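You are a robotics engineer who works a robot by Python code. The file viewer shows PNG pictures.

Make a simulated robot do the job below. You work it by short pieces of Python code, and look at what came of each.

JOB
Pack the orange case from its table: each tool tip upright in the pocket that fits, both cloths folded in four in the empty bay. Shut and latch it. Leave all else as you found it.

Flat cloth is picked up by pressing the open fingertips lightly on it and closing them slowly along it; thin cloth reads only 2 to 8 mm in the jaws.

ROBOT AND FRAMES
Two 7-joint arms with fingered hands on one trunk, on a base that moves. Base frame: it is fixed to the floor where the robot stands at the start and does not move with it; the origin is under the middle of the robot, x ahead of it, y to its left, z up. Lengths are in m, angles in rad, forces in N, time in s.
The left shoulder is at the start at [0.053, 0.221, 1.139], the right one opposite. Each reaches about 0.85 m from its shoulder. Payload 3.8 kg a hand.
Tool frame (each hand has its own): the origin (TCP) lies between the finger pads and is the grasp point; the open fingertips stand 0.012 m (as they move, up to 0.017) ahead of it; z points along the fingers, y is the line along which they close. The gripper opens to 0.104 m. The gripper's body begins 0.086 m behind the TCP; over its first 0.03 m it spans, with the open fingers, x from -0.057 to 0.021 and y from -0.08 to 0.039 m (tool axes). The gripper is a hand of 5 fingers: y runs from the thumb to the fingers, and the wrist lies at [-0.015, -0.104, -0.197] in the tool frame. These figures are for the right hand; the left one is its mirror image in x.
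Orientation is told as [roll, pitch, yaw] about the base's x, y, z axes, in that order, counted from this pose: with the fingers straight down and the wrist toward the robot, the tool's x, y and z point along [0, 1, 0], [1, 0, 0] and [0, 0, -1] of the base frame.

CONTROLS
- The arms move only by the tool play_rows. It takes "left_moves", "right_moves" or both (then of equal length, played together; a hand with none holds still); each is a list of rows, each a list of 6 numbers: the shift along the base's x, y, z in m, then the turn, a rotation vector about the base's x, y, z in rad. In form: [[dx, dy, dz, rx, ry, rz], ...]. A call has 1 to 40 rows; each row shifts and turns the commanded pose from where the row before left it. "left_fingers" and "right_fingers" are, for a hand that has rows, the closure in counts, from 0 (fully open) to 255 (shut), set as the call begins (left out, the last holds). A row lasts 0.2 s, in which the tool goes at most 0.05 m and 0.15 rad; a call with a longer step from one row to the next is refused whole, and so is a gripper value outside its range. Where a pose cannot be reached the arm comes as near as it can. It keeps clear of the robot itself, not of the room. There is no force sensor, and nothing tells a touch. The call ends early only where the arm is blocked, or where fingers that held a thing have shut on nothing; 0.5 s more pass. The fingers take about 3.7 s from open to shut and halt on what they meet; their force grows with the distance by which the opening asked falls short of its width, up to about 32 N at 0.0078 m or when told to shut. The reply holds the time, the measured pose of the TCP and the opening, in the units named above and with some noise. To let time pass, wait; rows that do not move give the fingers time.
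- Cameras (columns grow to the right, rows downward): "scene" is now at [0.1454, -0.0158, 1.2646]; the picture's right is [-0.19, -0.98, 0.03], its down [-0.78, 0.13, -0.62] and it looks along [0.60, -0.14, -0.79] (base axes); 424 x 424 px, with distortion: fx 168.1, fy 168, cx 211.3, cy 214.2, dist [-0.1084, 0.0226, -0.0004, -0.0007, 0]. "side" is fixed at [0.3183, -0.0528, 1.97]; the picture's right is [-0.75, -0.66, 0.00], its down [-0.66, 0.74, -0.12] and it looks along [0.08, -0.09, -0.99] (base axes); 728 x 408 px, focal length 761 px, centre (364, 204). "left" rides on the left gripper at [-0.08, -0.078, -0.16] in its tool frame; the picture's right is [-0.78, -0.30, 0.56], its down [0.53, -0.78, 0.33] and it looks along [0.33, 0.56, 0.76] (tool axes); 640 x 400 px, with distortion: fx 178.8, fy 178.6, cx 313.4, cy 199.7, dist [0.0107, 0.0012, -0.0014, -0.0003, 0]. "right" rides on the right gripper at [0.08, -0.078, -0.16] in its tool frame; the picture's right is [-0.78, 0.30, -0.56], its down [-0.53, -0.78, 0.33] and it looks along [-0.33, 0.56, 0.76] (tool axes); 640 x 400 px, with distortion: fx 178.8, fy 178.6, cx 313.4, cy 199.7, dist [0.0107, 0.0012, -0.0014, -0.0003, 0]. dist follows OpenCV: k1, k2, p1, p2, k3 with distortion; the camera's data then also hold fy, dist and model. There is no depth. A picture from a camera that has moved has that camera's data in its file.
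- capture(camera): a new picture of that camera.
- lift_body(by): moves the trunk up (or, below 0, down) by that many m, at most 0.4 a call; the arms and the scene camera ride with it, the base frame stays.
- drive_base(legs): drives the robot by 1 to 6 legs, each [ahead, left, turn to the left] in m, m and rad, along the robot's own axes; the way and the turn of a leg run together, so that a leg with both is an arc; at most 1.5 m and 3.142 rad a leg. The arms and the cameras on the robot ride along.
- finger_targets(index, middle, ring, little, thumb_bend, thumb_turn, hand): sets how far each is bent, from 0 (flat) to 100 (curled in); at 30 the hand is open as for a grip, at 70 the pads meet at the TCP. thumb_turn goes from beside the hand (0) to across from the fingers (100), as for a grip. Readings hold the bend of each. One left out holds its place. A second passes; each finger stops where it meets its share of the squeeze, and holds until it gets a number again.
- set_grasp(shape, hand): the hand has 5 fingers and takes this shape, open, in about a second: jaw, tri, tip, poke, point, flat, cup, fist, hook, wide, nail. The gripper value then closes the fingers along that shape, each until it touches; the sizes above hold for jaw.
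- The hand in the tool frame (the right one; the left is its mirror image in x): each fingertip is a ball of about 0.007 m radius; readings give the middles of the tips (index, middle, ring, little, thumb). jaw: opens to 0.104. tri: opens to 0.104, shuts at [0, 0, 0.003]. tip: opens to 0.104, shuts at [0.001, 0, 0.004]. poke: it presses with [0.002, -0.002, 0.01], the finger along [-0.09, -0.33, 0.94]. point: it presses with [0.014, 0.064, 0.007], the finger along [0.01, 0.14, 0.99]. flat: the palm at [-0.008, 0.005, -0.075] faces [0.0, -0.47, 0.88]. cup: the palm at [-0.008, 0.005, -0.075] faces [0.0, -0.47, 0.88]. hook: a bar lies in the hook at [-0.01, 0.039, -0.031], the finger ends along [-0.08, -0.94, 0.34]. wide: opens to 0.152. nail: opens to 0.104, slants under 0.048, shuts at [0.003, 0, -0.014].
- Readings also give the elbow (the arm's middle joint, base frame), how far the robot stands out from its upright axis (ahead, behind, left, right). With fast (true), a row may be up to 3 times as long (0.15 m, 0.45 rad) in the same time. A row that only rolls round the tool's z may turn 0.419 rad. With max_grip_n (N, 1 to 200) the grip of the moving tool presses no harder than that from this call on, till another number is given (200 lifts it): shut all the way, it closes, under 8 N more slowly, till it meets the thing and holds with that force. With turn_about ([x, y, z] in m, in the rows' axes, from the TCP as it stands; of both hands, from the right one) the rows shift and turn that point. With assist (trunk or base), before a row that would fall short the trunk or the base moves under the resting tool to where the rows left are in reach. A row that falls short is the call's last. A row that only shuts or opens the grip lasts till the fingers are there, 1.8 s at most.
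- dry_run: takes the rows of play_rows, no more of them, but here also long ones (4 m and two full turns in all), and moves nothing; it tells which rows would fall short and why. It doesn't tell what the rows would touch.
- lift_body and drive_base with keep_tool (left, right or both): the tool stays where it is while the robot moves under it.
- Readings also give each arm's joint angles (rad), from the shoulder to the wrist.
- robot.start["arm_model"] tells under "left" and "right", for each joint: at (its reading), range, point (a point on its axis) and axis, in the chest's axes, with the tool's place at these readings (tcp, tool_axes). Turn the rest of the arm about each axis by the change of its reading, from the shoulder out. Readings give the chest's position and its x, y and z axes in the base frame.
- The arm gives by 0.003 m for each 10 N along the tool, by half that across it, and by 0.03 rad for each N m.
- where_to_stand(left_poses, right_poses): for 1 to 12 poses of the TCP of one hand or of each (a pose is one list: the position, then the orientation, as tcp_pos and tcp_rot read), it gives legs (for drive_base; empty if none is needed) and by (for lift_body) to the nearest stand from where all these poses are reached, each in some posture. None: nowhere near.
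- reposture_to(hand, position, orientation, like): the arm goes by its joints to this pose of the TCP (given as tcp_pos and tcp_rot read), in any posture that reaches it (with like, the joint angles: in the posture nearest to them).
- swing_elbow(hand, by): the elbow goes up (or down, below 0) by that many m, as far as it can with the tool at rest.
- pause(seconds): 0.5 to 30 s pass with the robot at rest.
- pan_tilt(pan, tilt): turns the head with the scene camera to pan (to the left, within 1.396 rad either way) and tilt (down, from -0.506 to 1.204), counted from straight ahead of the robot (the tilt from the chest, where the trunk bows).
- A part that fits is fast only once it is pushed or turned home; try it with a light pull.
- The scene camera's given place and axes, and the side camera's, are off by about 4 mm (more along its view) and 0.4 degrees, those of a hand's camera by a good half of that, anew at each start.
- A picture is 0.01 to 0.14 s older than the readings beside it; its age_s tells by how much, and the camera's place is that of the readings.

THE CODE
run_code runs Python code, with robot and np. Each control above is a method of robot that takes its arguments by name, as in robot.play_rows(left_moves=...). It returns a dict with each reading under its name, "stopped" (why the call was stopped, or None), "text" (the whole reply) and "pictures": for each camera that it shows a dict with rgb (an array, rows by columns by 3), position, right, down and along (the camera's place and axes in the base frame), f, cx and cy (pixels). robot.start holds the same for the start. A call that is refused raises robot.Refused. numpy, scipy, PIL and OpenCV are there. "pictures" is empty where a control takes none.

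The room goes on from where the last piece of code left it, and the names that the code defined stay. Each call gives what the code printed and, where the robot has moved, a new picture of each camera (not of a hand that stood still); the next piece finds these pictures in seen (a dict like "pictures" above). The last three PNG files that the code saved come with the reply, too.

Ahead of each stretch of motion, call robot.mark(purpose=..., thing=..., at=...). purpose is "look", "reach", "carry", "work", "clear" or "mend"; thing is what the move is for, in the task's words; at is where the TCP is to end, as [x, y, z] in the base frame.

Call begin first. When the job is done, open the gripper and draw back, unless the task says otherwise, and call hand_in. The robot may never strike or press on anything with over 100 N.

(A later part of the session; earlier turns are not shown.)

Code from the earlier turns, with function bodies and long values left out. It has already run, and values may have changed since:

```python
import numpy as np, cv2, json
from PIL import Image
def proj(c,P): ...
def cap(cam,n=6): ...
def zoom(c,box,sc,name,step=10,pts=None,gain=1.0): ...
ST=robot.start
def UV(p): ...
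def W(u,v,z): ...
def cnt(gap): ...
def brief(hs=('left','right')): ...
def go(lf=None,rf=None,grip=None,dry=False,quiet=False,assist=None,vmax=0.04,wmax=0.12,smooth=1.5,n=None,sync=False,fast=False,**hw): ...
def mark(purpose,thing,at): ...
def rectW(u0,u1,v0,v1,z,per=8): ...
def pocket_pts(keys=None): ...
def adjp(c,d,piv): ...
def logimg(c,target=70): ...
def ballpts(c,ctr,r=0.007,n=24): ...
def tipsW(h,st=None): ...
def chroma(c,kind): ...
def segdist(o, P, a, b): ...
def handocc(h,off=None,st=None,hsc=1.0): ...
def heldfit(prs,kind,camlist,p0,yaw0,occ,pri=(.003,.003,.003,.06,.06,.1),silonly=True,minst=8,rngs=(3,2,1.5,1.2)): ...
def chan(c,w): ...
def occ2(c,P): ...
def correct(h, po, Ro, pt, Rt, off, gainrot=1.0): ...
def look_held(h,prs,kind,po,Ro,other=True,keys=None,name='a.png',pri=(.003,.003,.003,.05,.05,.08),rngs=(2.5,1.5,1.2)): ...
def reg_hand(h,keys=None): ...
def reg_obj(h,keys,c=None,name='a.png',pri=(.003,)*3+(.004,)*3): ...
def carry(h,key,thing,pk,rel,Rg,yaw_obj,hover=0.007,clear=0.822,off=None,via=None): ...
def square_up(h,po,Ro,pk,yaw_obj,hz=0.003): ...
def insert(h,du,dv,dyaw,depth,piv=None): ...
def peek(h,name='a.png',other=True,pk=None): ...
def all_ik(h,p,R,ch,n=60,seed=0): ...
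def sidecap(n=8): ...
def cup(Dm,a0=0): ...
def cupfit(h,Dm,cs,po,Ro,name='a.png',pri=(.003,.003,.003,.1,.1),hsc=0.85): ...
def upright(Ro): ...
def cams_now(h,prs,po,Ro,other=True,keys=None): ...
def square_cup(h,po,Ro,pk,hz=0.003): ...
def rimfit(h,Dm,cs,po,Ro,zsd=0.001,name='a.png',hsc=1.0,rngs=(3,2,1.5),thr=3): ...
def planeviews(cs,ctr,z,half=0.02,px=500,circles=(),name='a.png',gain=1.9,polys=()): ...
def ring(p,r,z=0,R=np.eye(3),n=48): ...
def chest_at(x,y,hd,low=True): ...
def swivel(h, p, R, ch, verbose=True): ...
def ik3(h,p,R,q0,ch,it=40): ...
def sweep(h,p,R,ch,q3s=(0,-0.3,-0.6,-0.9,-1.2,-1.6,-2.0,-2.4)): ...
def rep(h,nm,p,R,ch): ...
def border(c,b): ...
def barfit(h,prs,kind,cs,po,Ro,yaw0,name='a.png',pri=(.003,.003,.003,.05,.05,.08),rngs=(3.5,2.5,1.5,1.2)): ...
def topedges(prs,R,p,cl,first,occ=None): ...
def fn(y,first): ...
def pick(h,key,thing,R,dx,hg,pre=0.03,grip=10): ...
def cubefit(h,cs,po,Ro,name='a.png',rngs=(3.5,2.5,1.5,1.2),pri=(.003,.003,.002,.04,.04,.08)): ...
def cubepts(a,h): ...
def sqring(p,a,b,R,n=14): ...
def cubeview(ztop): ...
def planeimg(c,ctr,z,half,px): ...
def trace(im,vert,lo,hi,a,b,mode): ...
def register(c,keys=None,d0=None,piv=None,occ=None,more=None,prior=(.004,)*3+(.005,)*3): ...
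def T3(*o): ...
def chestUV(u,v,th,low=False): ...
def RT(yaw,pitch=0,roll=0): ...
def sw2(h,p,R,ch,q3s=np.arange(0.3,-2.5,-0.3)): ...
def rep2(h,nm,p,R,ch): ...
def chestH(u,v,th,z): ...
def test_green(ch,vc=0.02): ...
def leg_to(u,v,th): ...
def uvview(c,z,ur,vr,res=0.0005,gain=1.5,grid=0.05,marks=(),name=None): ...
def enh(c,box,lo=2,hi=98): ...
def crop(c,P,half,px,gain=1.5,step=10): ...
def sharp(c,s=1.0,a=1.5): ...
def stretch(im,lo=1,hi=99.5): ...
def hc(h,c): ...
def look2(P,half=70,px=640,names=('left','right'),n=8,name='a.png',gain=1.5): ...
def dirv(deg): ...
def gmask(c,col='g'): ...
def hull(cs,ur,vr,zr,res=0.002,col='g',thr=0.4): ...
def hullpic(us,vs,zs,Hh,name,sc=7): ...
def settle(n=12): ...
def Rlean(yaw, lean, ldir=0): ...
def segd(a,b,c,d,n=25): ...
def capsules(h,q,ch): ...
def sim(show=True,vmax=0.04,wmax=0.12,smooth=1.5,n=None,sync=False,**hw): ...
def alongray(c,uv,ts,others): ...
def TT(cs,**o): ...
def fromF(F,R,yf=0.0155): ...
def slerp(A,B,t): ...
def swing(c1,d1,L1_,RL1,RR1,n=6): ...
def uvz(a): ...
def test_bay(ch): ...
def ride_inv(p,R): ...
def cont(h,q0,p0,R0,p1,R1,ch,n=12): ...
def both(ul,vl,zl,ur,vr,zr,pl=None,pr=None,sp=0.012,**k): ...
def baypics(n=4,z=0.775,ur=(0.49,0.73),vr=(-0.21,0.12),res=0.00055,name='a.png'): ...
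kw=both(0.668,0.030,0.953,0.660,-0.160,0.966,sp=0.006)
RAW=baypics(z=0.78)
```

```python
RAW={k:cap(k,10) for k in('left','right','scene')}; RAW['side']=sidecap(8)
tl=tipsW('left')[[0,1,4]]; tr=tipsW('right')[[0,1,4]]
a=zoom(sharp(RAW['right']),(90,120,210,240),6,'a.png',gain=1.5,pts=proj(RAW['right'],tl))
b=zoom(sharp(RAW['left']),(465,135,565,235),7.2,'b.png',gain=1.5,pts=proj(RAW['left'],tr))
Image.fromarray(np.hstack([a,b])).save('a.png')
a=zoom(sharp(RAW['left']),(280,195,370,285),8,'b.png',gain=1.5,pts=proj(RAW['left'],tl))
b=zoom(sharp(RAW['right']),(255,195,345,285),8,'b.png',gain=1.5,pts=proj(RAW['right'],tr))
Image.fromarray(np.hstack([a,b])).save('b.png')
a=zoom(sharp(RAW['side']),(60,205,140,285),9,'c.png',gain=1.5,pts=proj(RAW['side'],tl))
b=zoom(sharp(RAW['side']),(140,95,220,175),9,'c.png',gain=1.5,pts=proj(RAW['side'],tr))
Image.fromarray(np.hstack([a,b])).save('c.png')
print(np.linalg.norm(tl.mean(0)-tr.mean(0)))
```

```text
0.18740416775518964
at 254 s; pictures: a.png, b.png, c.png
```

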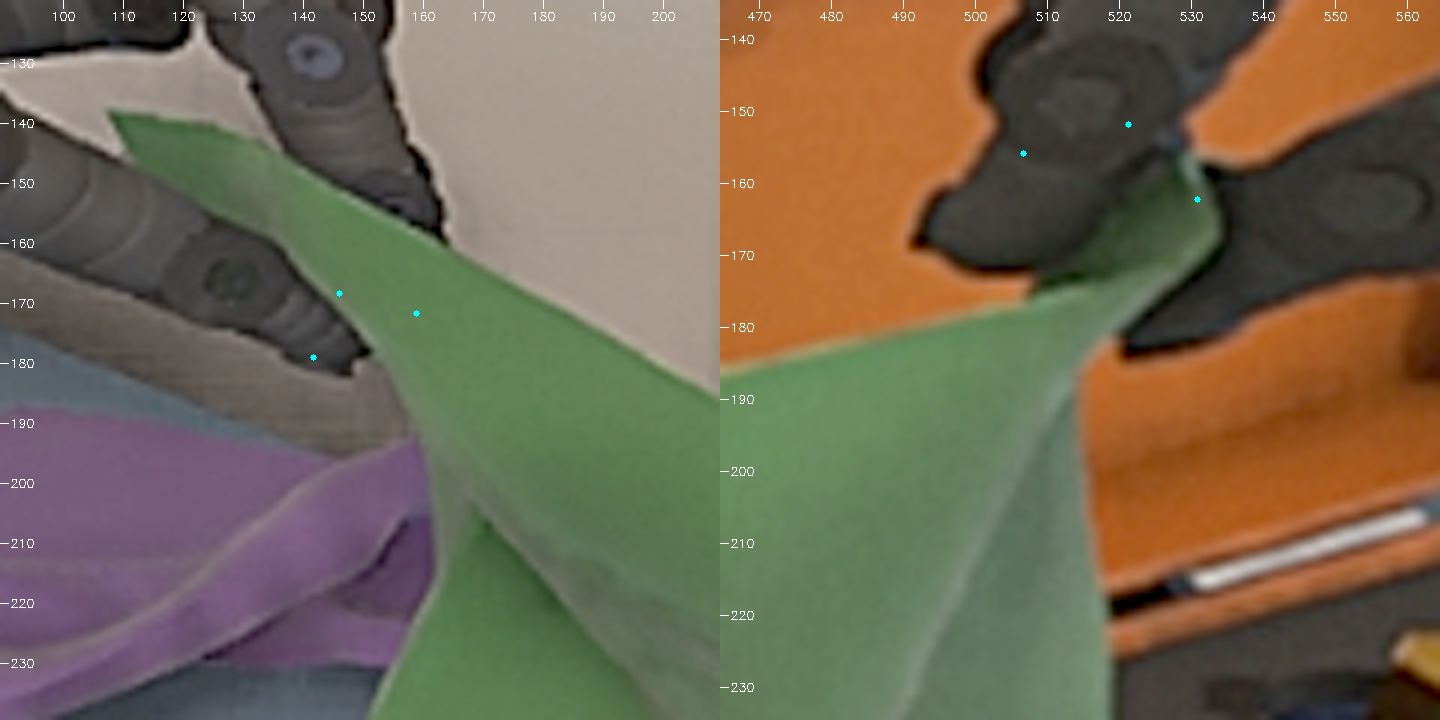

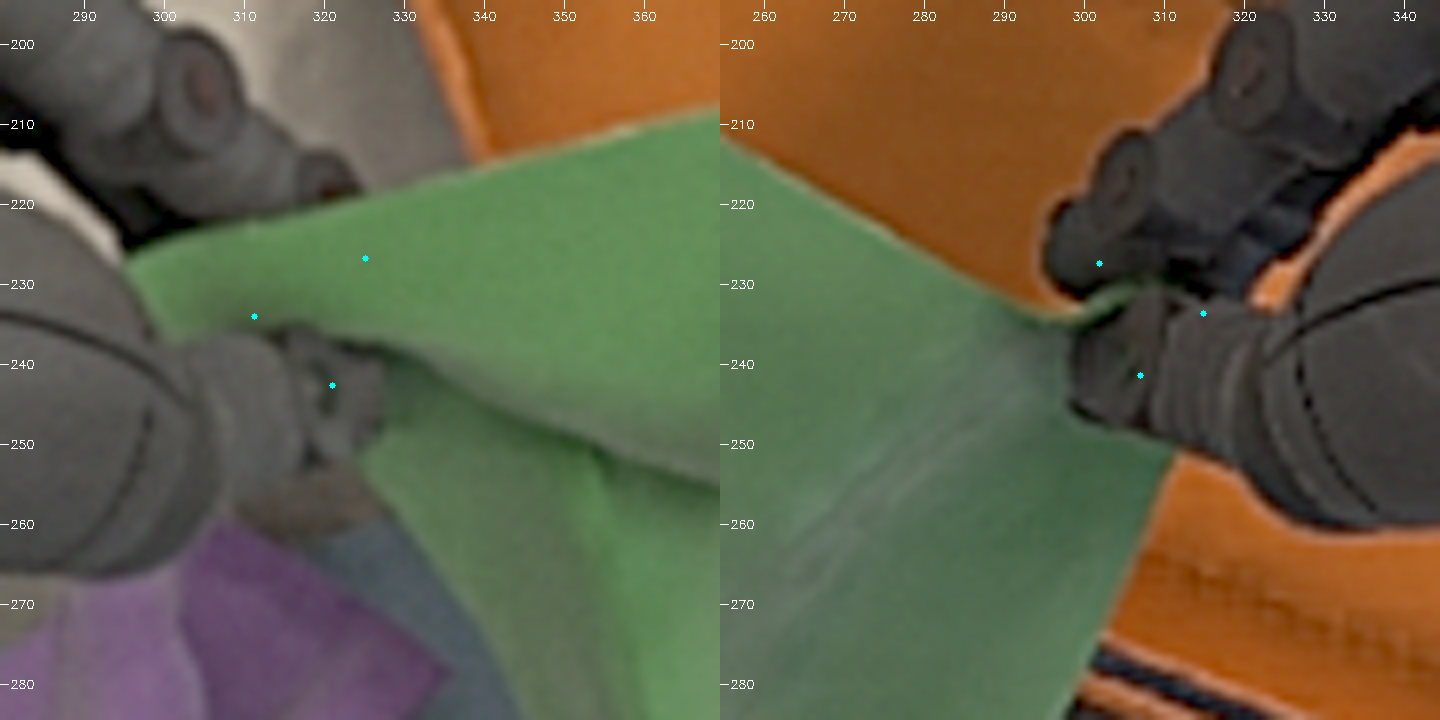

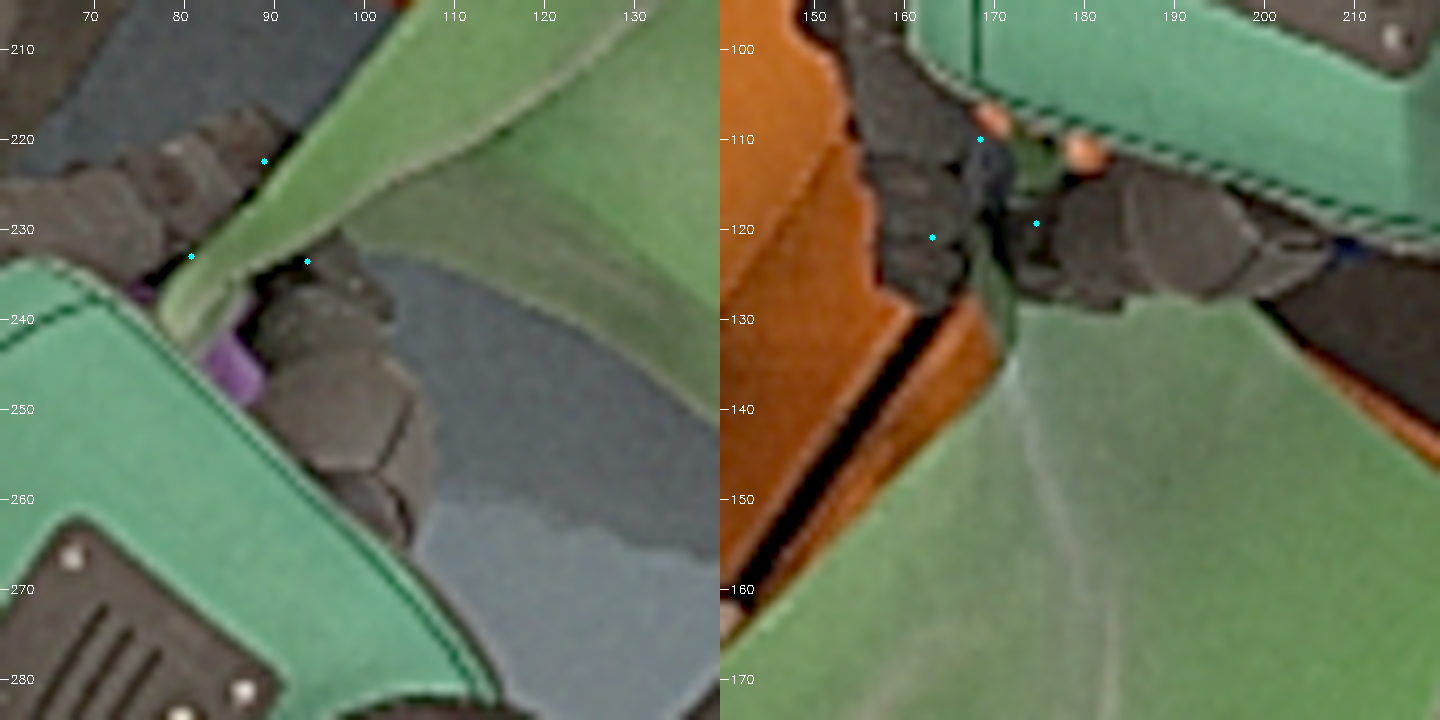

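```python
import inspect
brief()
RAW={n:cap(n,3) for n in ['scene','left','right']}
RAW['side']=sidecap(4)
from PIL import Image
ims=[Image.fromarray(np.clip(RAW[n]['rgb'],0,255).astype(np.uint8)) for n in ['left','right']]
im=Image.new('RGB',(1280,1600))
im.paste(ims[0].resize((1280,800),Image.LANCZOS),(0,0)); im.paste(ims[1].resize((1280,800),Image.LANCZOS),(0,800))
im.save('a.png')
Image.fromarray(np.clip(RAW['scene']['rgb'],0,255).astype(np.uint8)).resize((1272,1272),Image.LANCZOS).save('b.png')
Image.fromarray(np.clip(RAW['side']['rgb'],0,255).astype(np.uint8)).resize((1456,816),Image.LANCZOS).save('c.png')
```

```text
left tcp [0.6565 0.1349 0.9521] uv [0.6695 0.0305] rpy [-18.  -22.   12.9] err mm [ 1.4  0.8 -0.9] gap 0.0 elb [0.1872 0.2109 0.9357] v=0.179 q [0.826, 0.325, -0.485, 1.676, 0.494, -1.045, 0.471]
right tcp [ 0.6778 -0.0537  0.9653] uv [ 0.6611 -0.1591] rpy [ 19.9 -22.    8.9] err mm [ 0.9  1.1 -0.7] gap 0.0 elb [ 0.4259 -0.4521  0.982 ] v=-0.513 q [0.876, 0.742, -0.738, 2.03, 0.3, -1.203, 1.21]
t 254.4 chest [0.0816, -0.156, 1.1447] base [0.0673, -0.1591, 0.385] stopped: None
at 254 s; pictures: a.png, b.png, c.png
```

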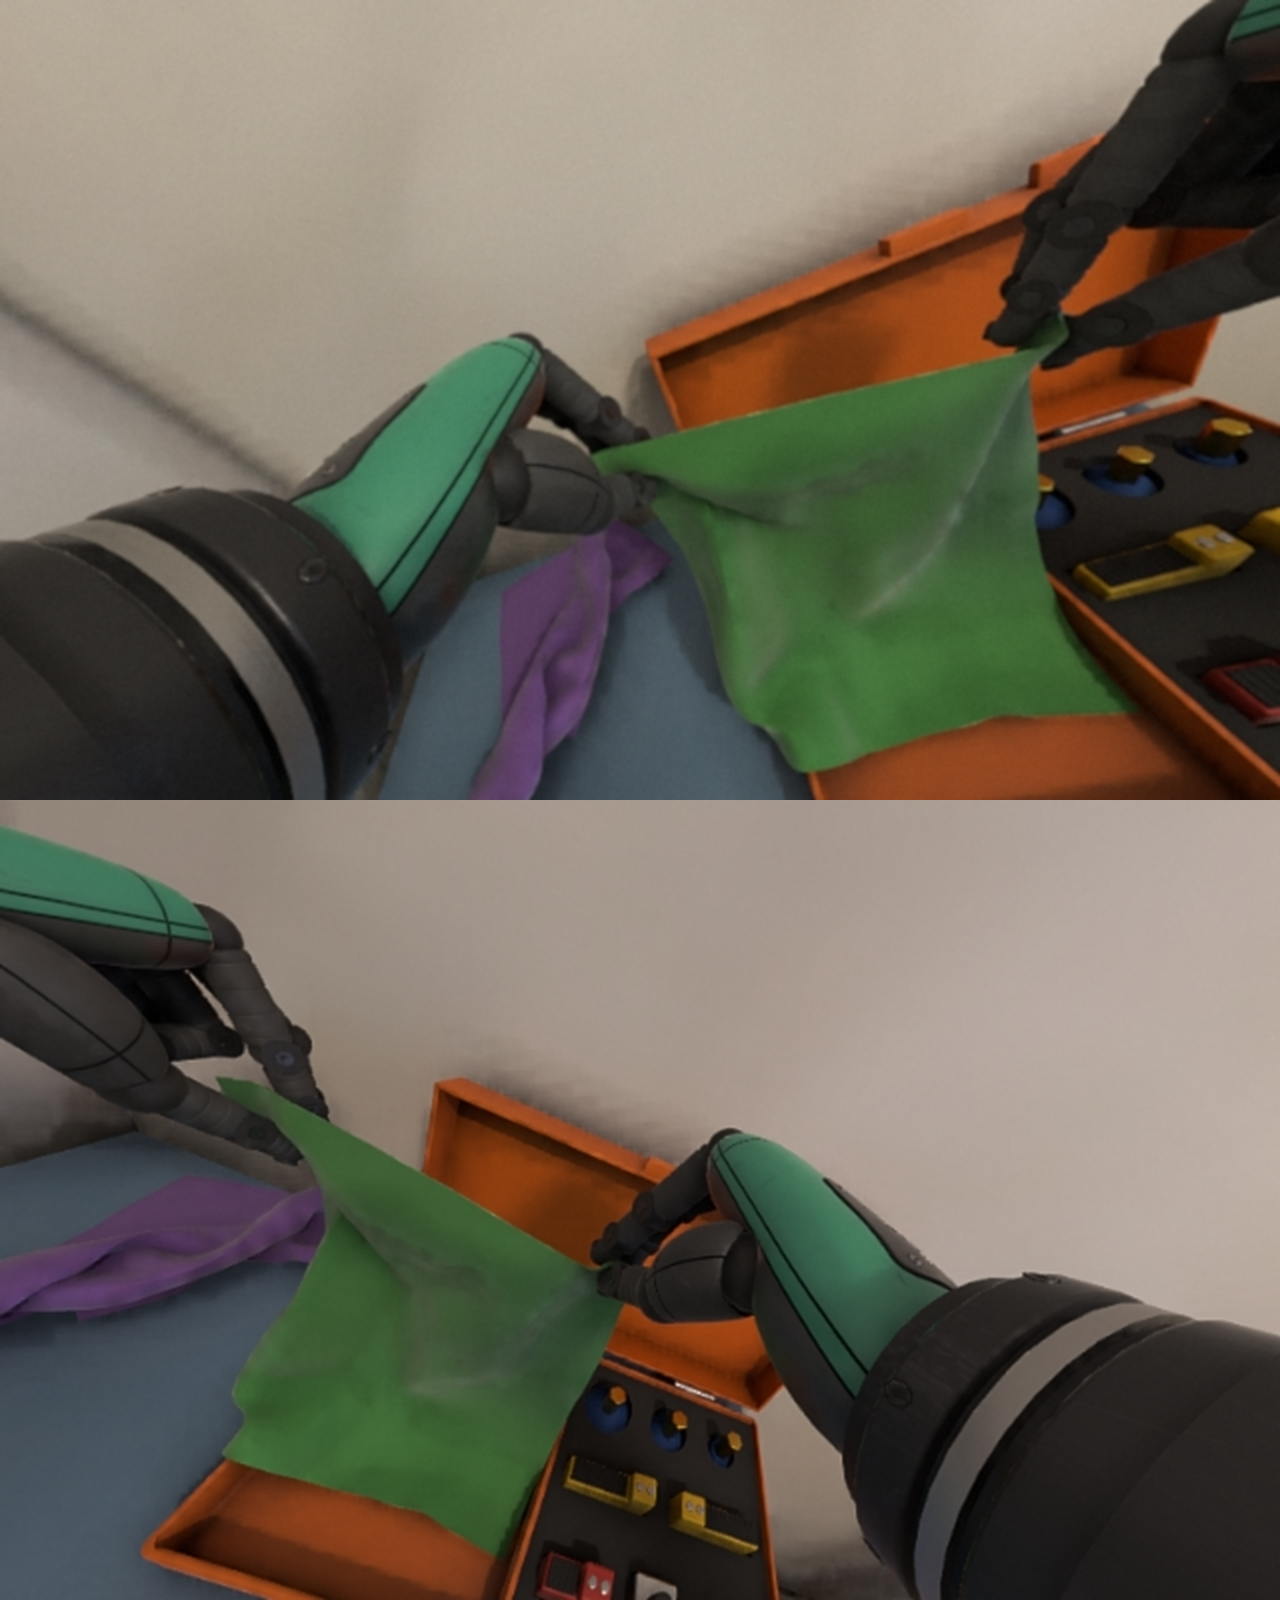

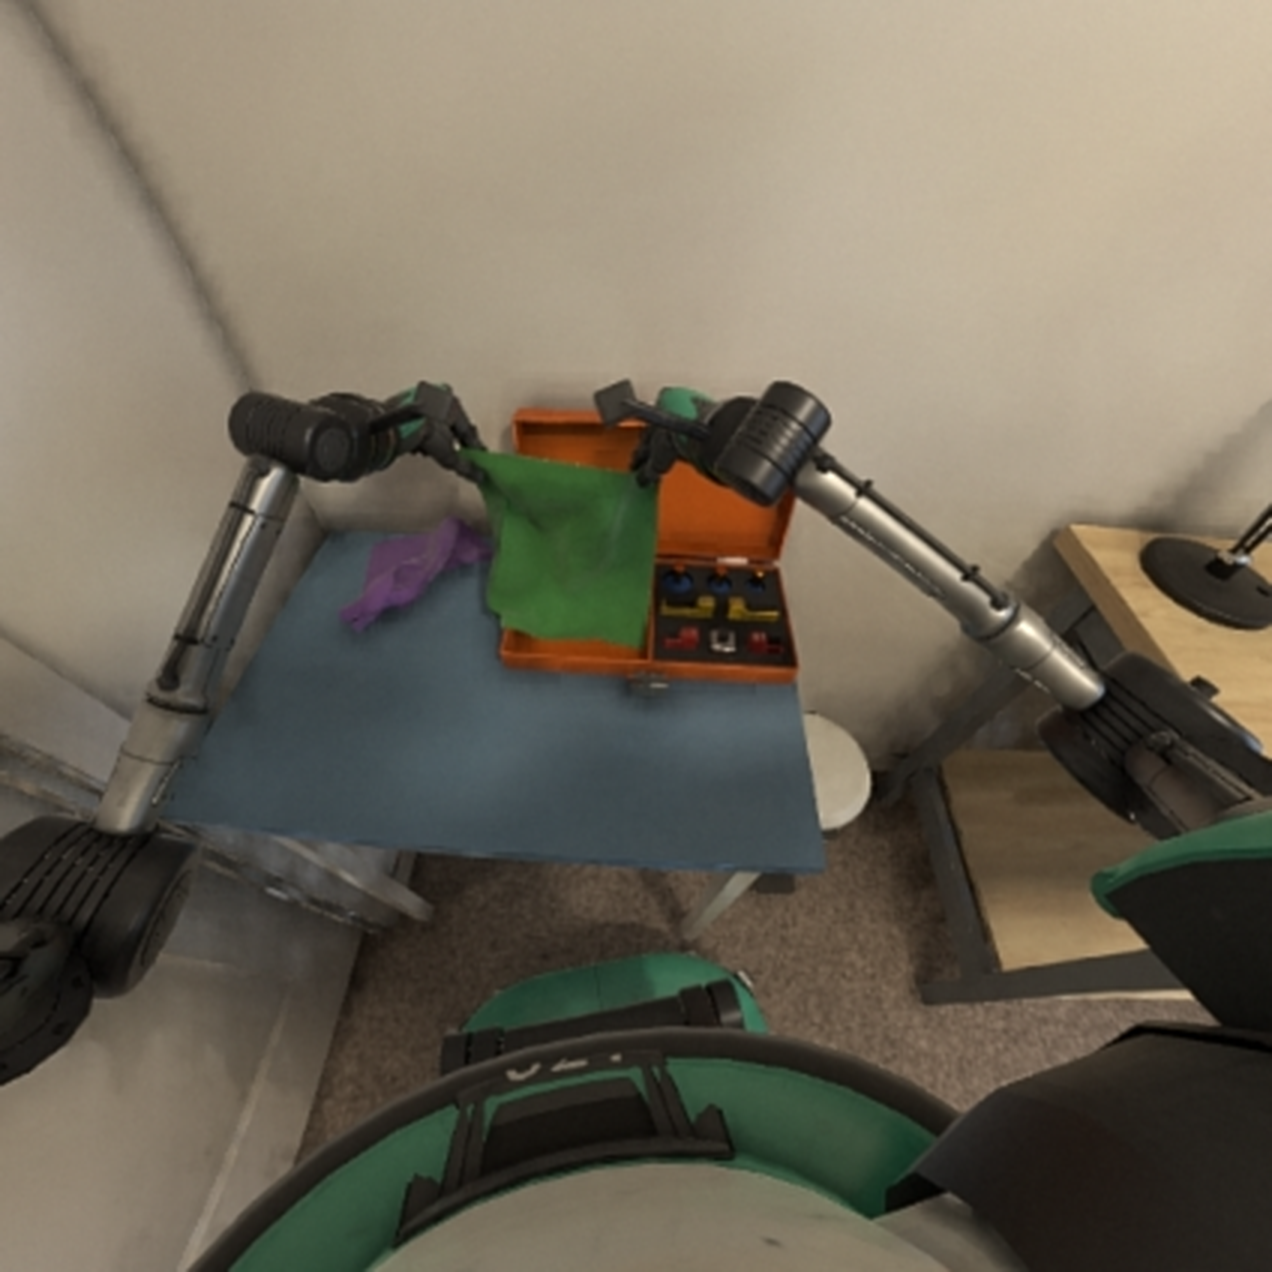

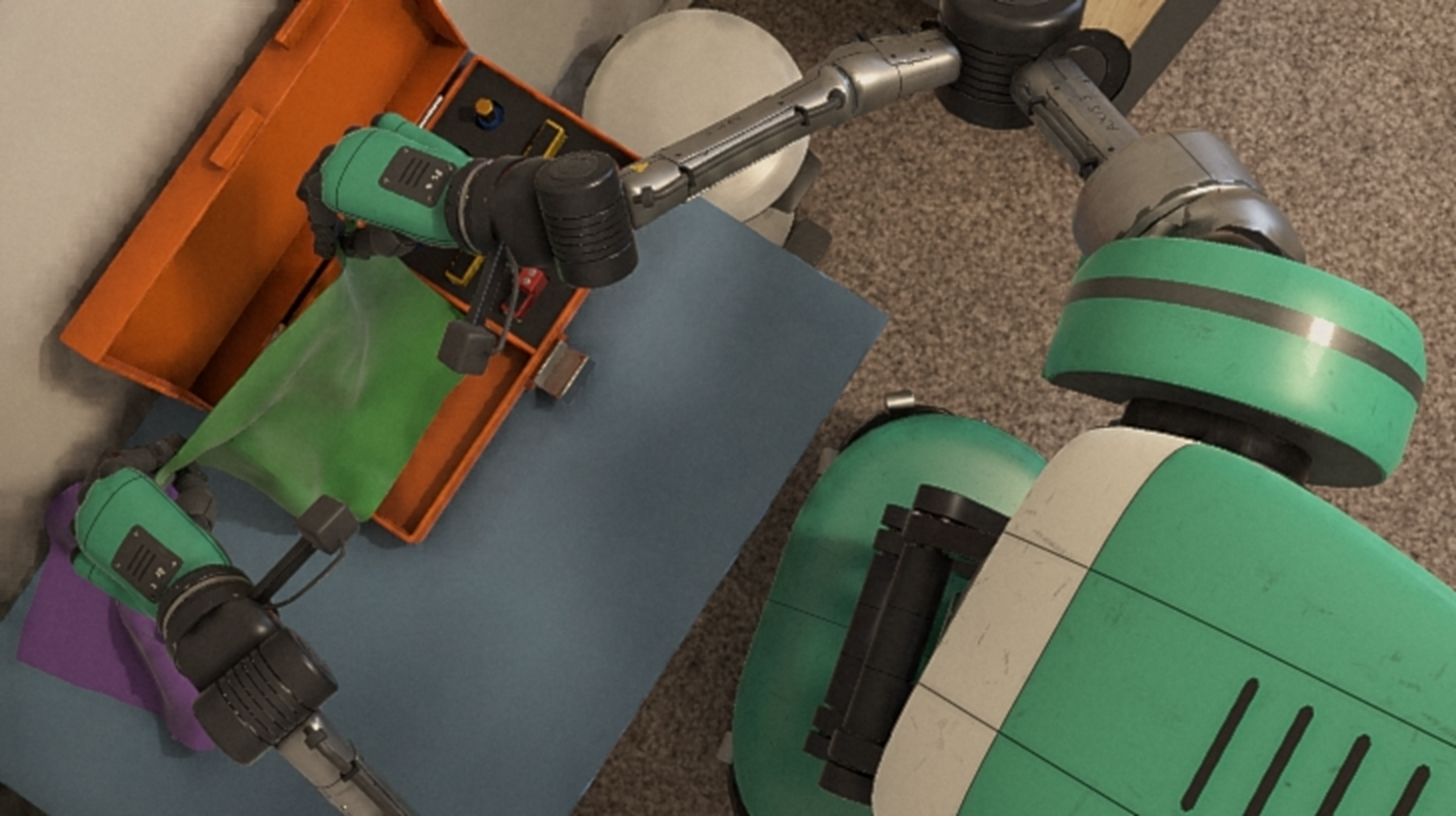

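```python
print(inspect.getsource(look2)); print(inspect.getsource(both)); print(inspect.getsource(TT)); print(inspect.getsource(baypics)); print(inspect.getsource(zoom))
RAW=look2(W(0.60,0.03,0.785),half=45,px=640,names=('left','right','side','scene'),n=8,name='a.png')
print(type(RAW))
for n in ['left','right']:
    print(n, UV(RAW[n]['position']) if isinstance(RAW,dict) else None, RAW[n]['position'][2])
```

```text
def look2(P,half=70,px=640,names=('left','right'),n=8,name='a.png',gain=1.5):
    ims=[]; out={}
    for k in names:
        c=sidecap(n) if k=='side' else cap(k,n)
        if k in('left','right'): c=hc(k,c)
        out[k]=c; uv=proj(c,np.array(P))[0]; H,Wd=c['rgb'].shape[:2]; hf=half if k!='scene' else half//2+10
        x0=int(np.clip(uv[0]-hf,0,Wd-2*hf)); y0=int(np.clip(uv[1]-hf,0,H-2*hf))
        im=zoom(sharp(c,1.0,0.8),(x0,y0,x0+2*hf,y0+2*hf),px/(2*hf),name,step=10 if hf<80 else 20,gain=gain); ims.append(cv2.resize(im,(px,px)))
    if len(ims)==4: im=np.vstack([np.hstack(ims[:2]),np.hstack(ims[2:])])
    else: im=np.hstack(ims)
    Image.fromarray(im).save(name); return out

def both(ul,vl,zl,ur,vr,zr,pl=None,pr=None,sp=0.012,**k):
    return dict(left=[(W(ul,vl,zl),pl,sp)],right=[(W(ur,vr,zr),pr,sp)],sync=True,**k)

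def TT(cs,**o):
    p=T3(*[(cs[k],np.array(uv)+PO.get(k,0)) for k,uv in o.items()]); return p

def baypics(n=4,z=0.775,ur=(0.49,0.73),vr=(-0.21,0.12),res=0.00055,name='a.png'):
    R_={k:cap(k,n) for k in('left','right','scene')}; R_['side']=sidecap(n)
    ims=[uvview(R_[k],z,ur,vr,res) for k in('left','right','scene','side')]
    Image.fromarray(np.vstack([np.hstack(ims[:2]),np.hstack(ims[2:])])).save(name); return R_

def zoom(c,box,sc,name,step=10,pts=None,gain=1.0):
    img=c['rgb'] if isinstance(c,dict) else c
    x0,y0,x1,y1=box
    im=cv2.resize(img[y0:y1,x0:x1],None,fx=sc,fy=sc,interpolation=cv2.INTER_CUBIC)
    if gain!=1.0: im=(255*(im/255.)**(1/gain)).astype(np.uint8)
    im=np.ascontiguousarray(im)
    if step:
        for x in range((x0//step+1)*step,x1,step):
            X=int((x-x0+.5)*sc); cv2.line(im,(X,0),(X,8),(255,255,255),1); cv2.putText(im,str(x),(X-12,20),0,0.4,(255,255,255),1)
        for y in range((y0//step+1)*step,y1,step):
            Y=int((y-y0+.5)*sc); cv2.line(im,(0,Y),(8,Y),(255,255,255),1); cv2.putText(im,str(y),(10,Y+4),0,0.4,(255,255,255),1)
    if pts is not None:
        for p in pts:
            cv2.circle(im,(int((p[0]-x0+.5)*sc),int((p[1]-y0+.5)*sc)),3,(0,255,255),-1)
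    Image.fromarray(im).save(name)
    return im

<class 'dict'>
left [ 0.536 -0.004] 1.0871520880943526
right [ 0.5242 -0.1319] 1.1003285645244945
at 254 s; pictures: a.png
```

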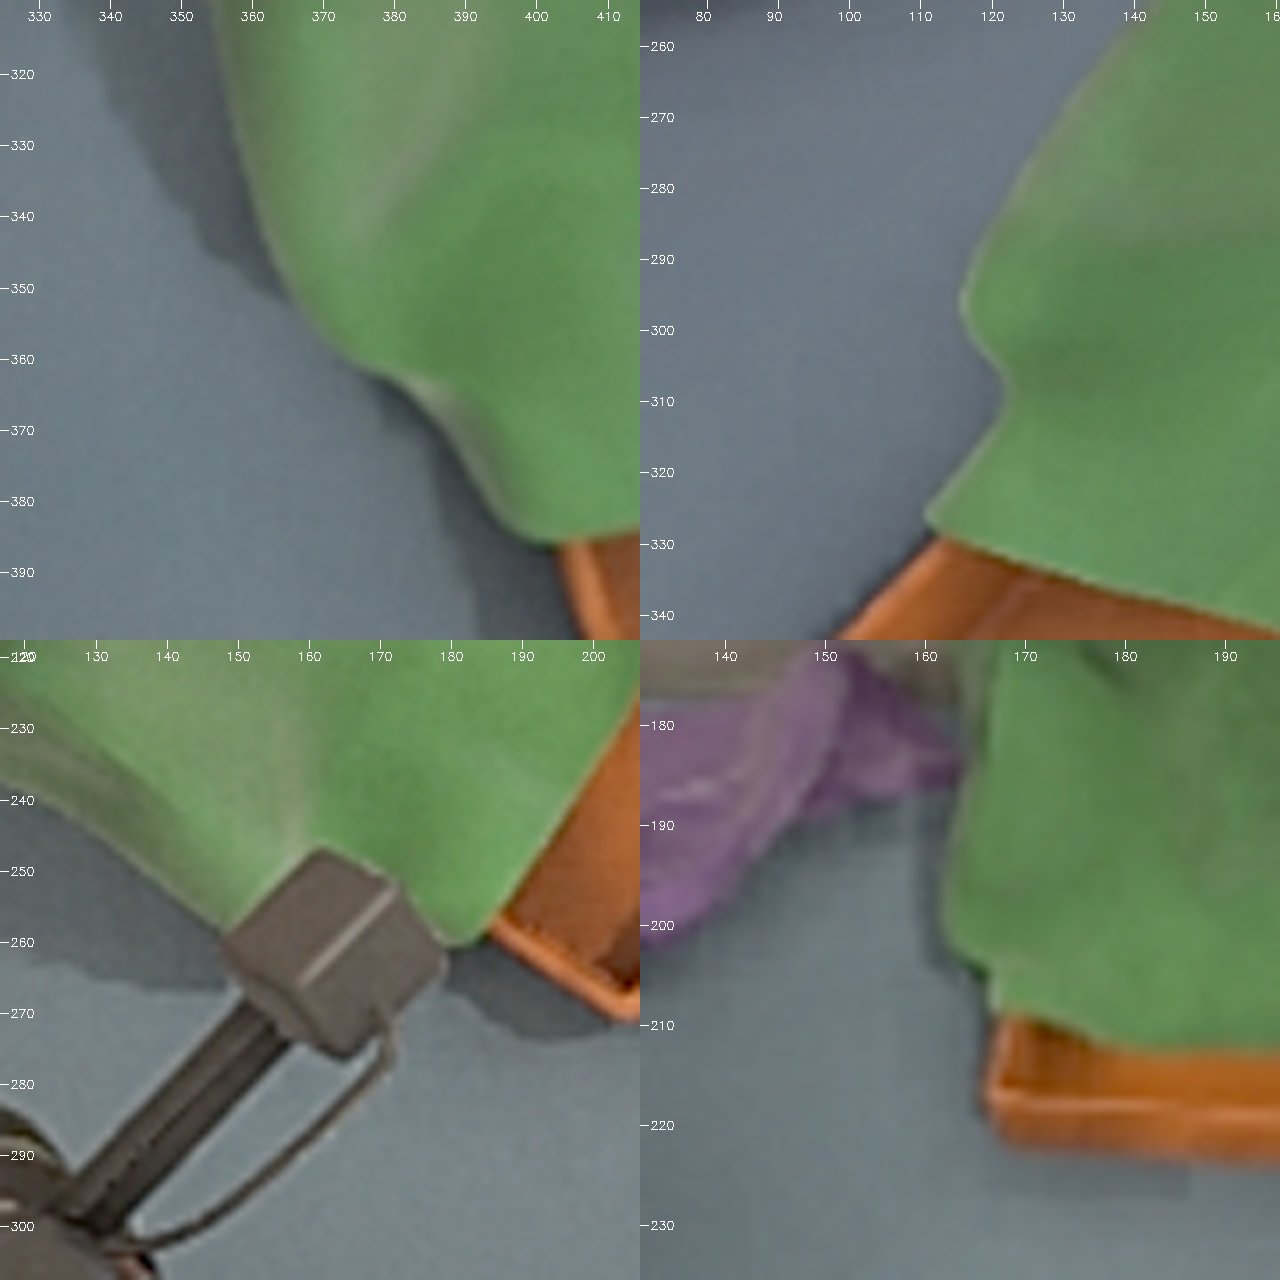

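```python
kw=dict(left=[(W(0.635,0.031,0.985),RT(4,22,-18),0.022),(W(0.572,0.031,1.012),RT(4,22,-18),0.022)],
        right=[(W(0.630,-0.164,1.0),RT(0,22,20),0.022),(W(0.568,-0.168,1.030),RT(0,22,20),0.022)],sync=True)
sim(**kw)
```

```text
left N 7 err 0.0000 q [ 0.72  0.46 -0.39  2.11  0.54 -1.31  0.6 ] elbow [0.18 0.21] 0.93 wrist [0.4  0.09] 1.14
right N 7 err 0.0000 q [ 0.9   0.82 -0.66  2.38  0.39 -1.5   1.28] elbow [ 0.35 -0.53] 1.0 wrist [ 0.4  -0.25] 1.16
arm-arm (0.078, 0, 'cam', 'cam') left max v 0.289 lowest over table (0.933, 0, 'left', 'fore')
at 254 s; pictures: none, as the robot has not moved
```

```python
mark('mend','green cloth',W(0.57,-0.07,1.02))
go(**kw)
brief()
def views(n=3,name='a.png',sc=2):
    R_={k:cap(k,n) for k in ('left','right','scene')}; R_['side']=sidecap(n)
    im=Image.new('RGB',(1280,1600))
    for i,k in enumerate(('left','right')):
        a=(255*(np.clip(R_[k]['rgb'],0,255)/255.)**(1/1.3)).astype(np.uint8)
        im.paste(Image.fromarray(a).resize((1280,800),Image.LANCZOS),(0,800*i))
    im.save(name); return R_
RAW=views()
```

```text
left tcp [0.5616 0.1208 1.0108] uv [0.5736 0.0315] rpy [-18.  -22.   12.9] err mm [ 1.5  0.7 -1.2] gap 0.0 elb [0.145 0.235 0.928] v=0.209 q [0.717, 0.452, -0.386, 2.101, 0.538, -1.306, 0.59]
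right tcp [ 0.5883 -0.0761  1.0287] uv [ 0.5692 -0.1672] rpy [ 20.  -22.    8.8] err mm [ 1.   1.  -1.3] gap 0.0 elb [ 0.4269 -0.4701  0.9979] v=-0.531 q [0.901, 0.813, -0.67, 2.374, 0.387, -1.506, 1.286]
t 256.3 chest [0.0816, -0.1561, 1.1447] base [0.0673, -0.1591, 0.385] stopped: None
left tcp [0.5616 0.1208 1.0108] uv [0.5736 0.0315] rpy [-18.  -22.   12.9] err mm [ 1.5  0.7 -1.2] gap 0.0 elb [0.145 0.235 0.928] v=0.209 q [0.717, 0.452, -0.386, 2.101, 0.538, -1.306, 0.59]
right tcp [ 0.5883 -0.0761  1.0287] uv [ 0.5692 -0.1672] rpy [ 20.  -22.    8.8] err mm [ 1.   1.  -1.3] gap 0.0 elb [ 0.4269 -0.4701  0.9979] v=-0.531 q [0.901, 0.813, -0.67, 2.374, 0.387, -1.506, 1.286]
t 256.3 chest [0.0816, -0.1561, 1.1447] base [0.0673, -0.1591, 0.385] stopped: None
at 259 s; pictures: scene, right, left, side, a.png
```

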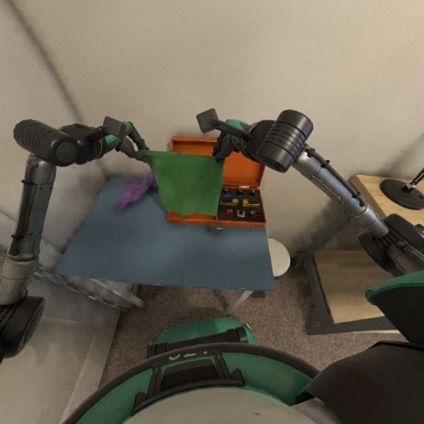

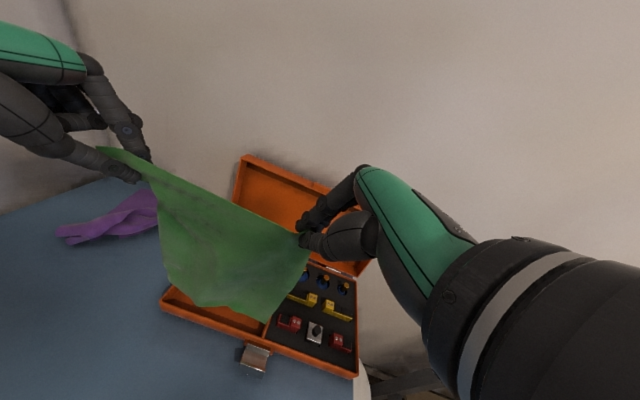

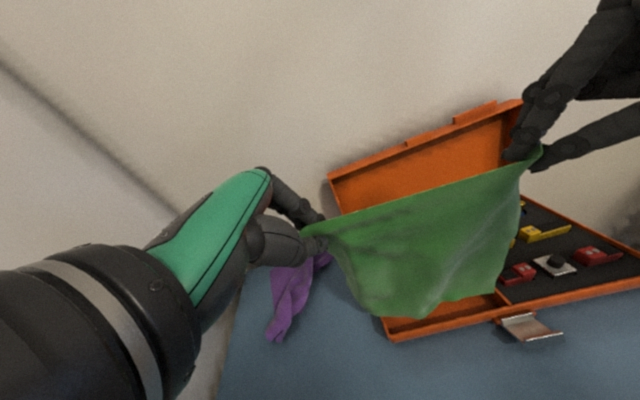

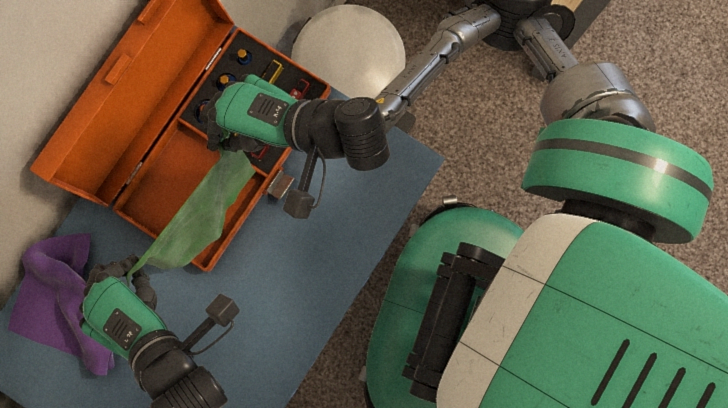

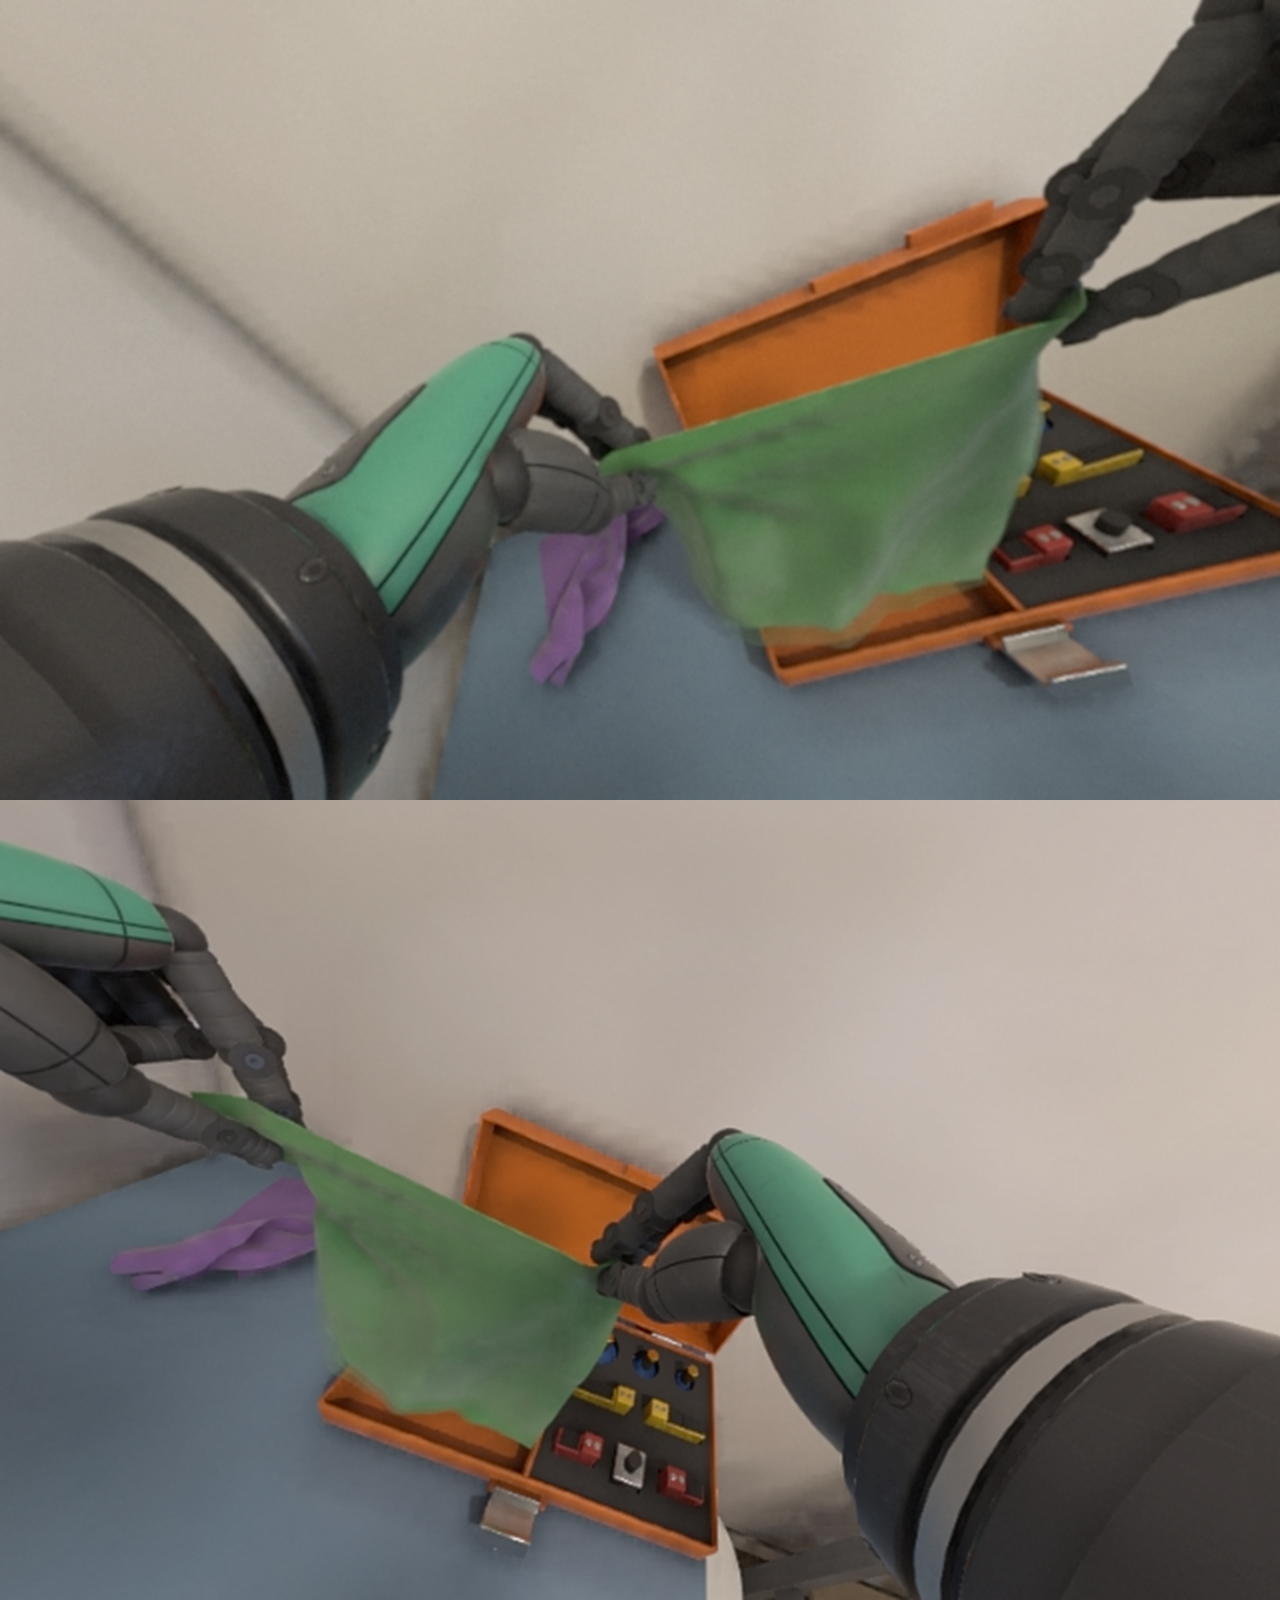

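```python
RAW=views(3,'a.png')
ims=[zoom(sharp(RAW['right']),(80,120,190,210),6,'b.png',gain=1.8), zoom(sharp(RAW['left']),(280,195,390,285),6,'b.png',gain=1.8)]
Image.fromarray(np.hstack(ims)).save('b.png')
ims=[zoom(sharp(RAW['side']),(110,120,290,300),4,'c.png',gain=1.3), cv2.resize(zoom(sharp(RAW['scene']),(140,140,230,230),8,'c.png',gain=1.3),(720,720))]
Image.fromarray(np.hstack(ims)).save('c.png')
print(ST['left'].keys() if 'left' in ST else ST.keys())
print(tipsW('left'))
```

```text
dict_keys(['stopped', 'text', 'time_s', 'left_tcp_pos', 'left_tcp_rot', 'left_finger_gap', 'left_shape', 'left_bend', 'left_fingertips', 'left_joint angles', 'left_elbow', 'right_tcp_pos', 'right_tcp_rot', 'right_finger_gap', 'right_shape', 'right_bend', 'right_fingertips', 'right_joint angles', 'right_elbow', "left joints allow a turn about the tool's z of", "right joints allow a turn about the tool's z of", 'trunk travel left (down, up)', 'robot x, y, heading', 'stands out', 'chest position', 'chest axes', 'head pan, tilt', 'pictures'])
[[0.5662 0.1108 1.0114]
 [0.5664 0.1293 1.0055]
 [0.5286 0.1581 1.0593]
 [0.5233 0.1704 1.0594]
 [0.5538 0.1187 1.0025]]
at 259 s; pictures: a.png, b.png, c.png
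```

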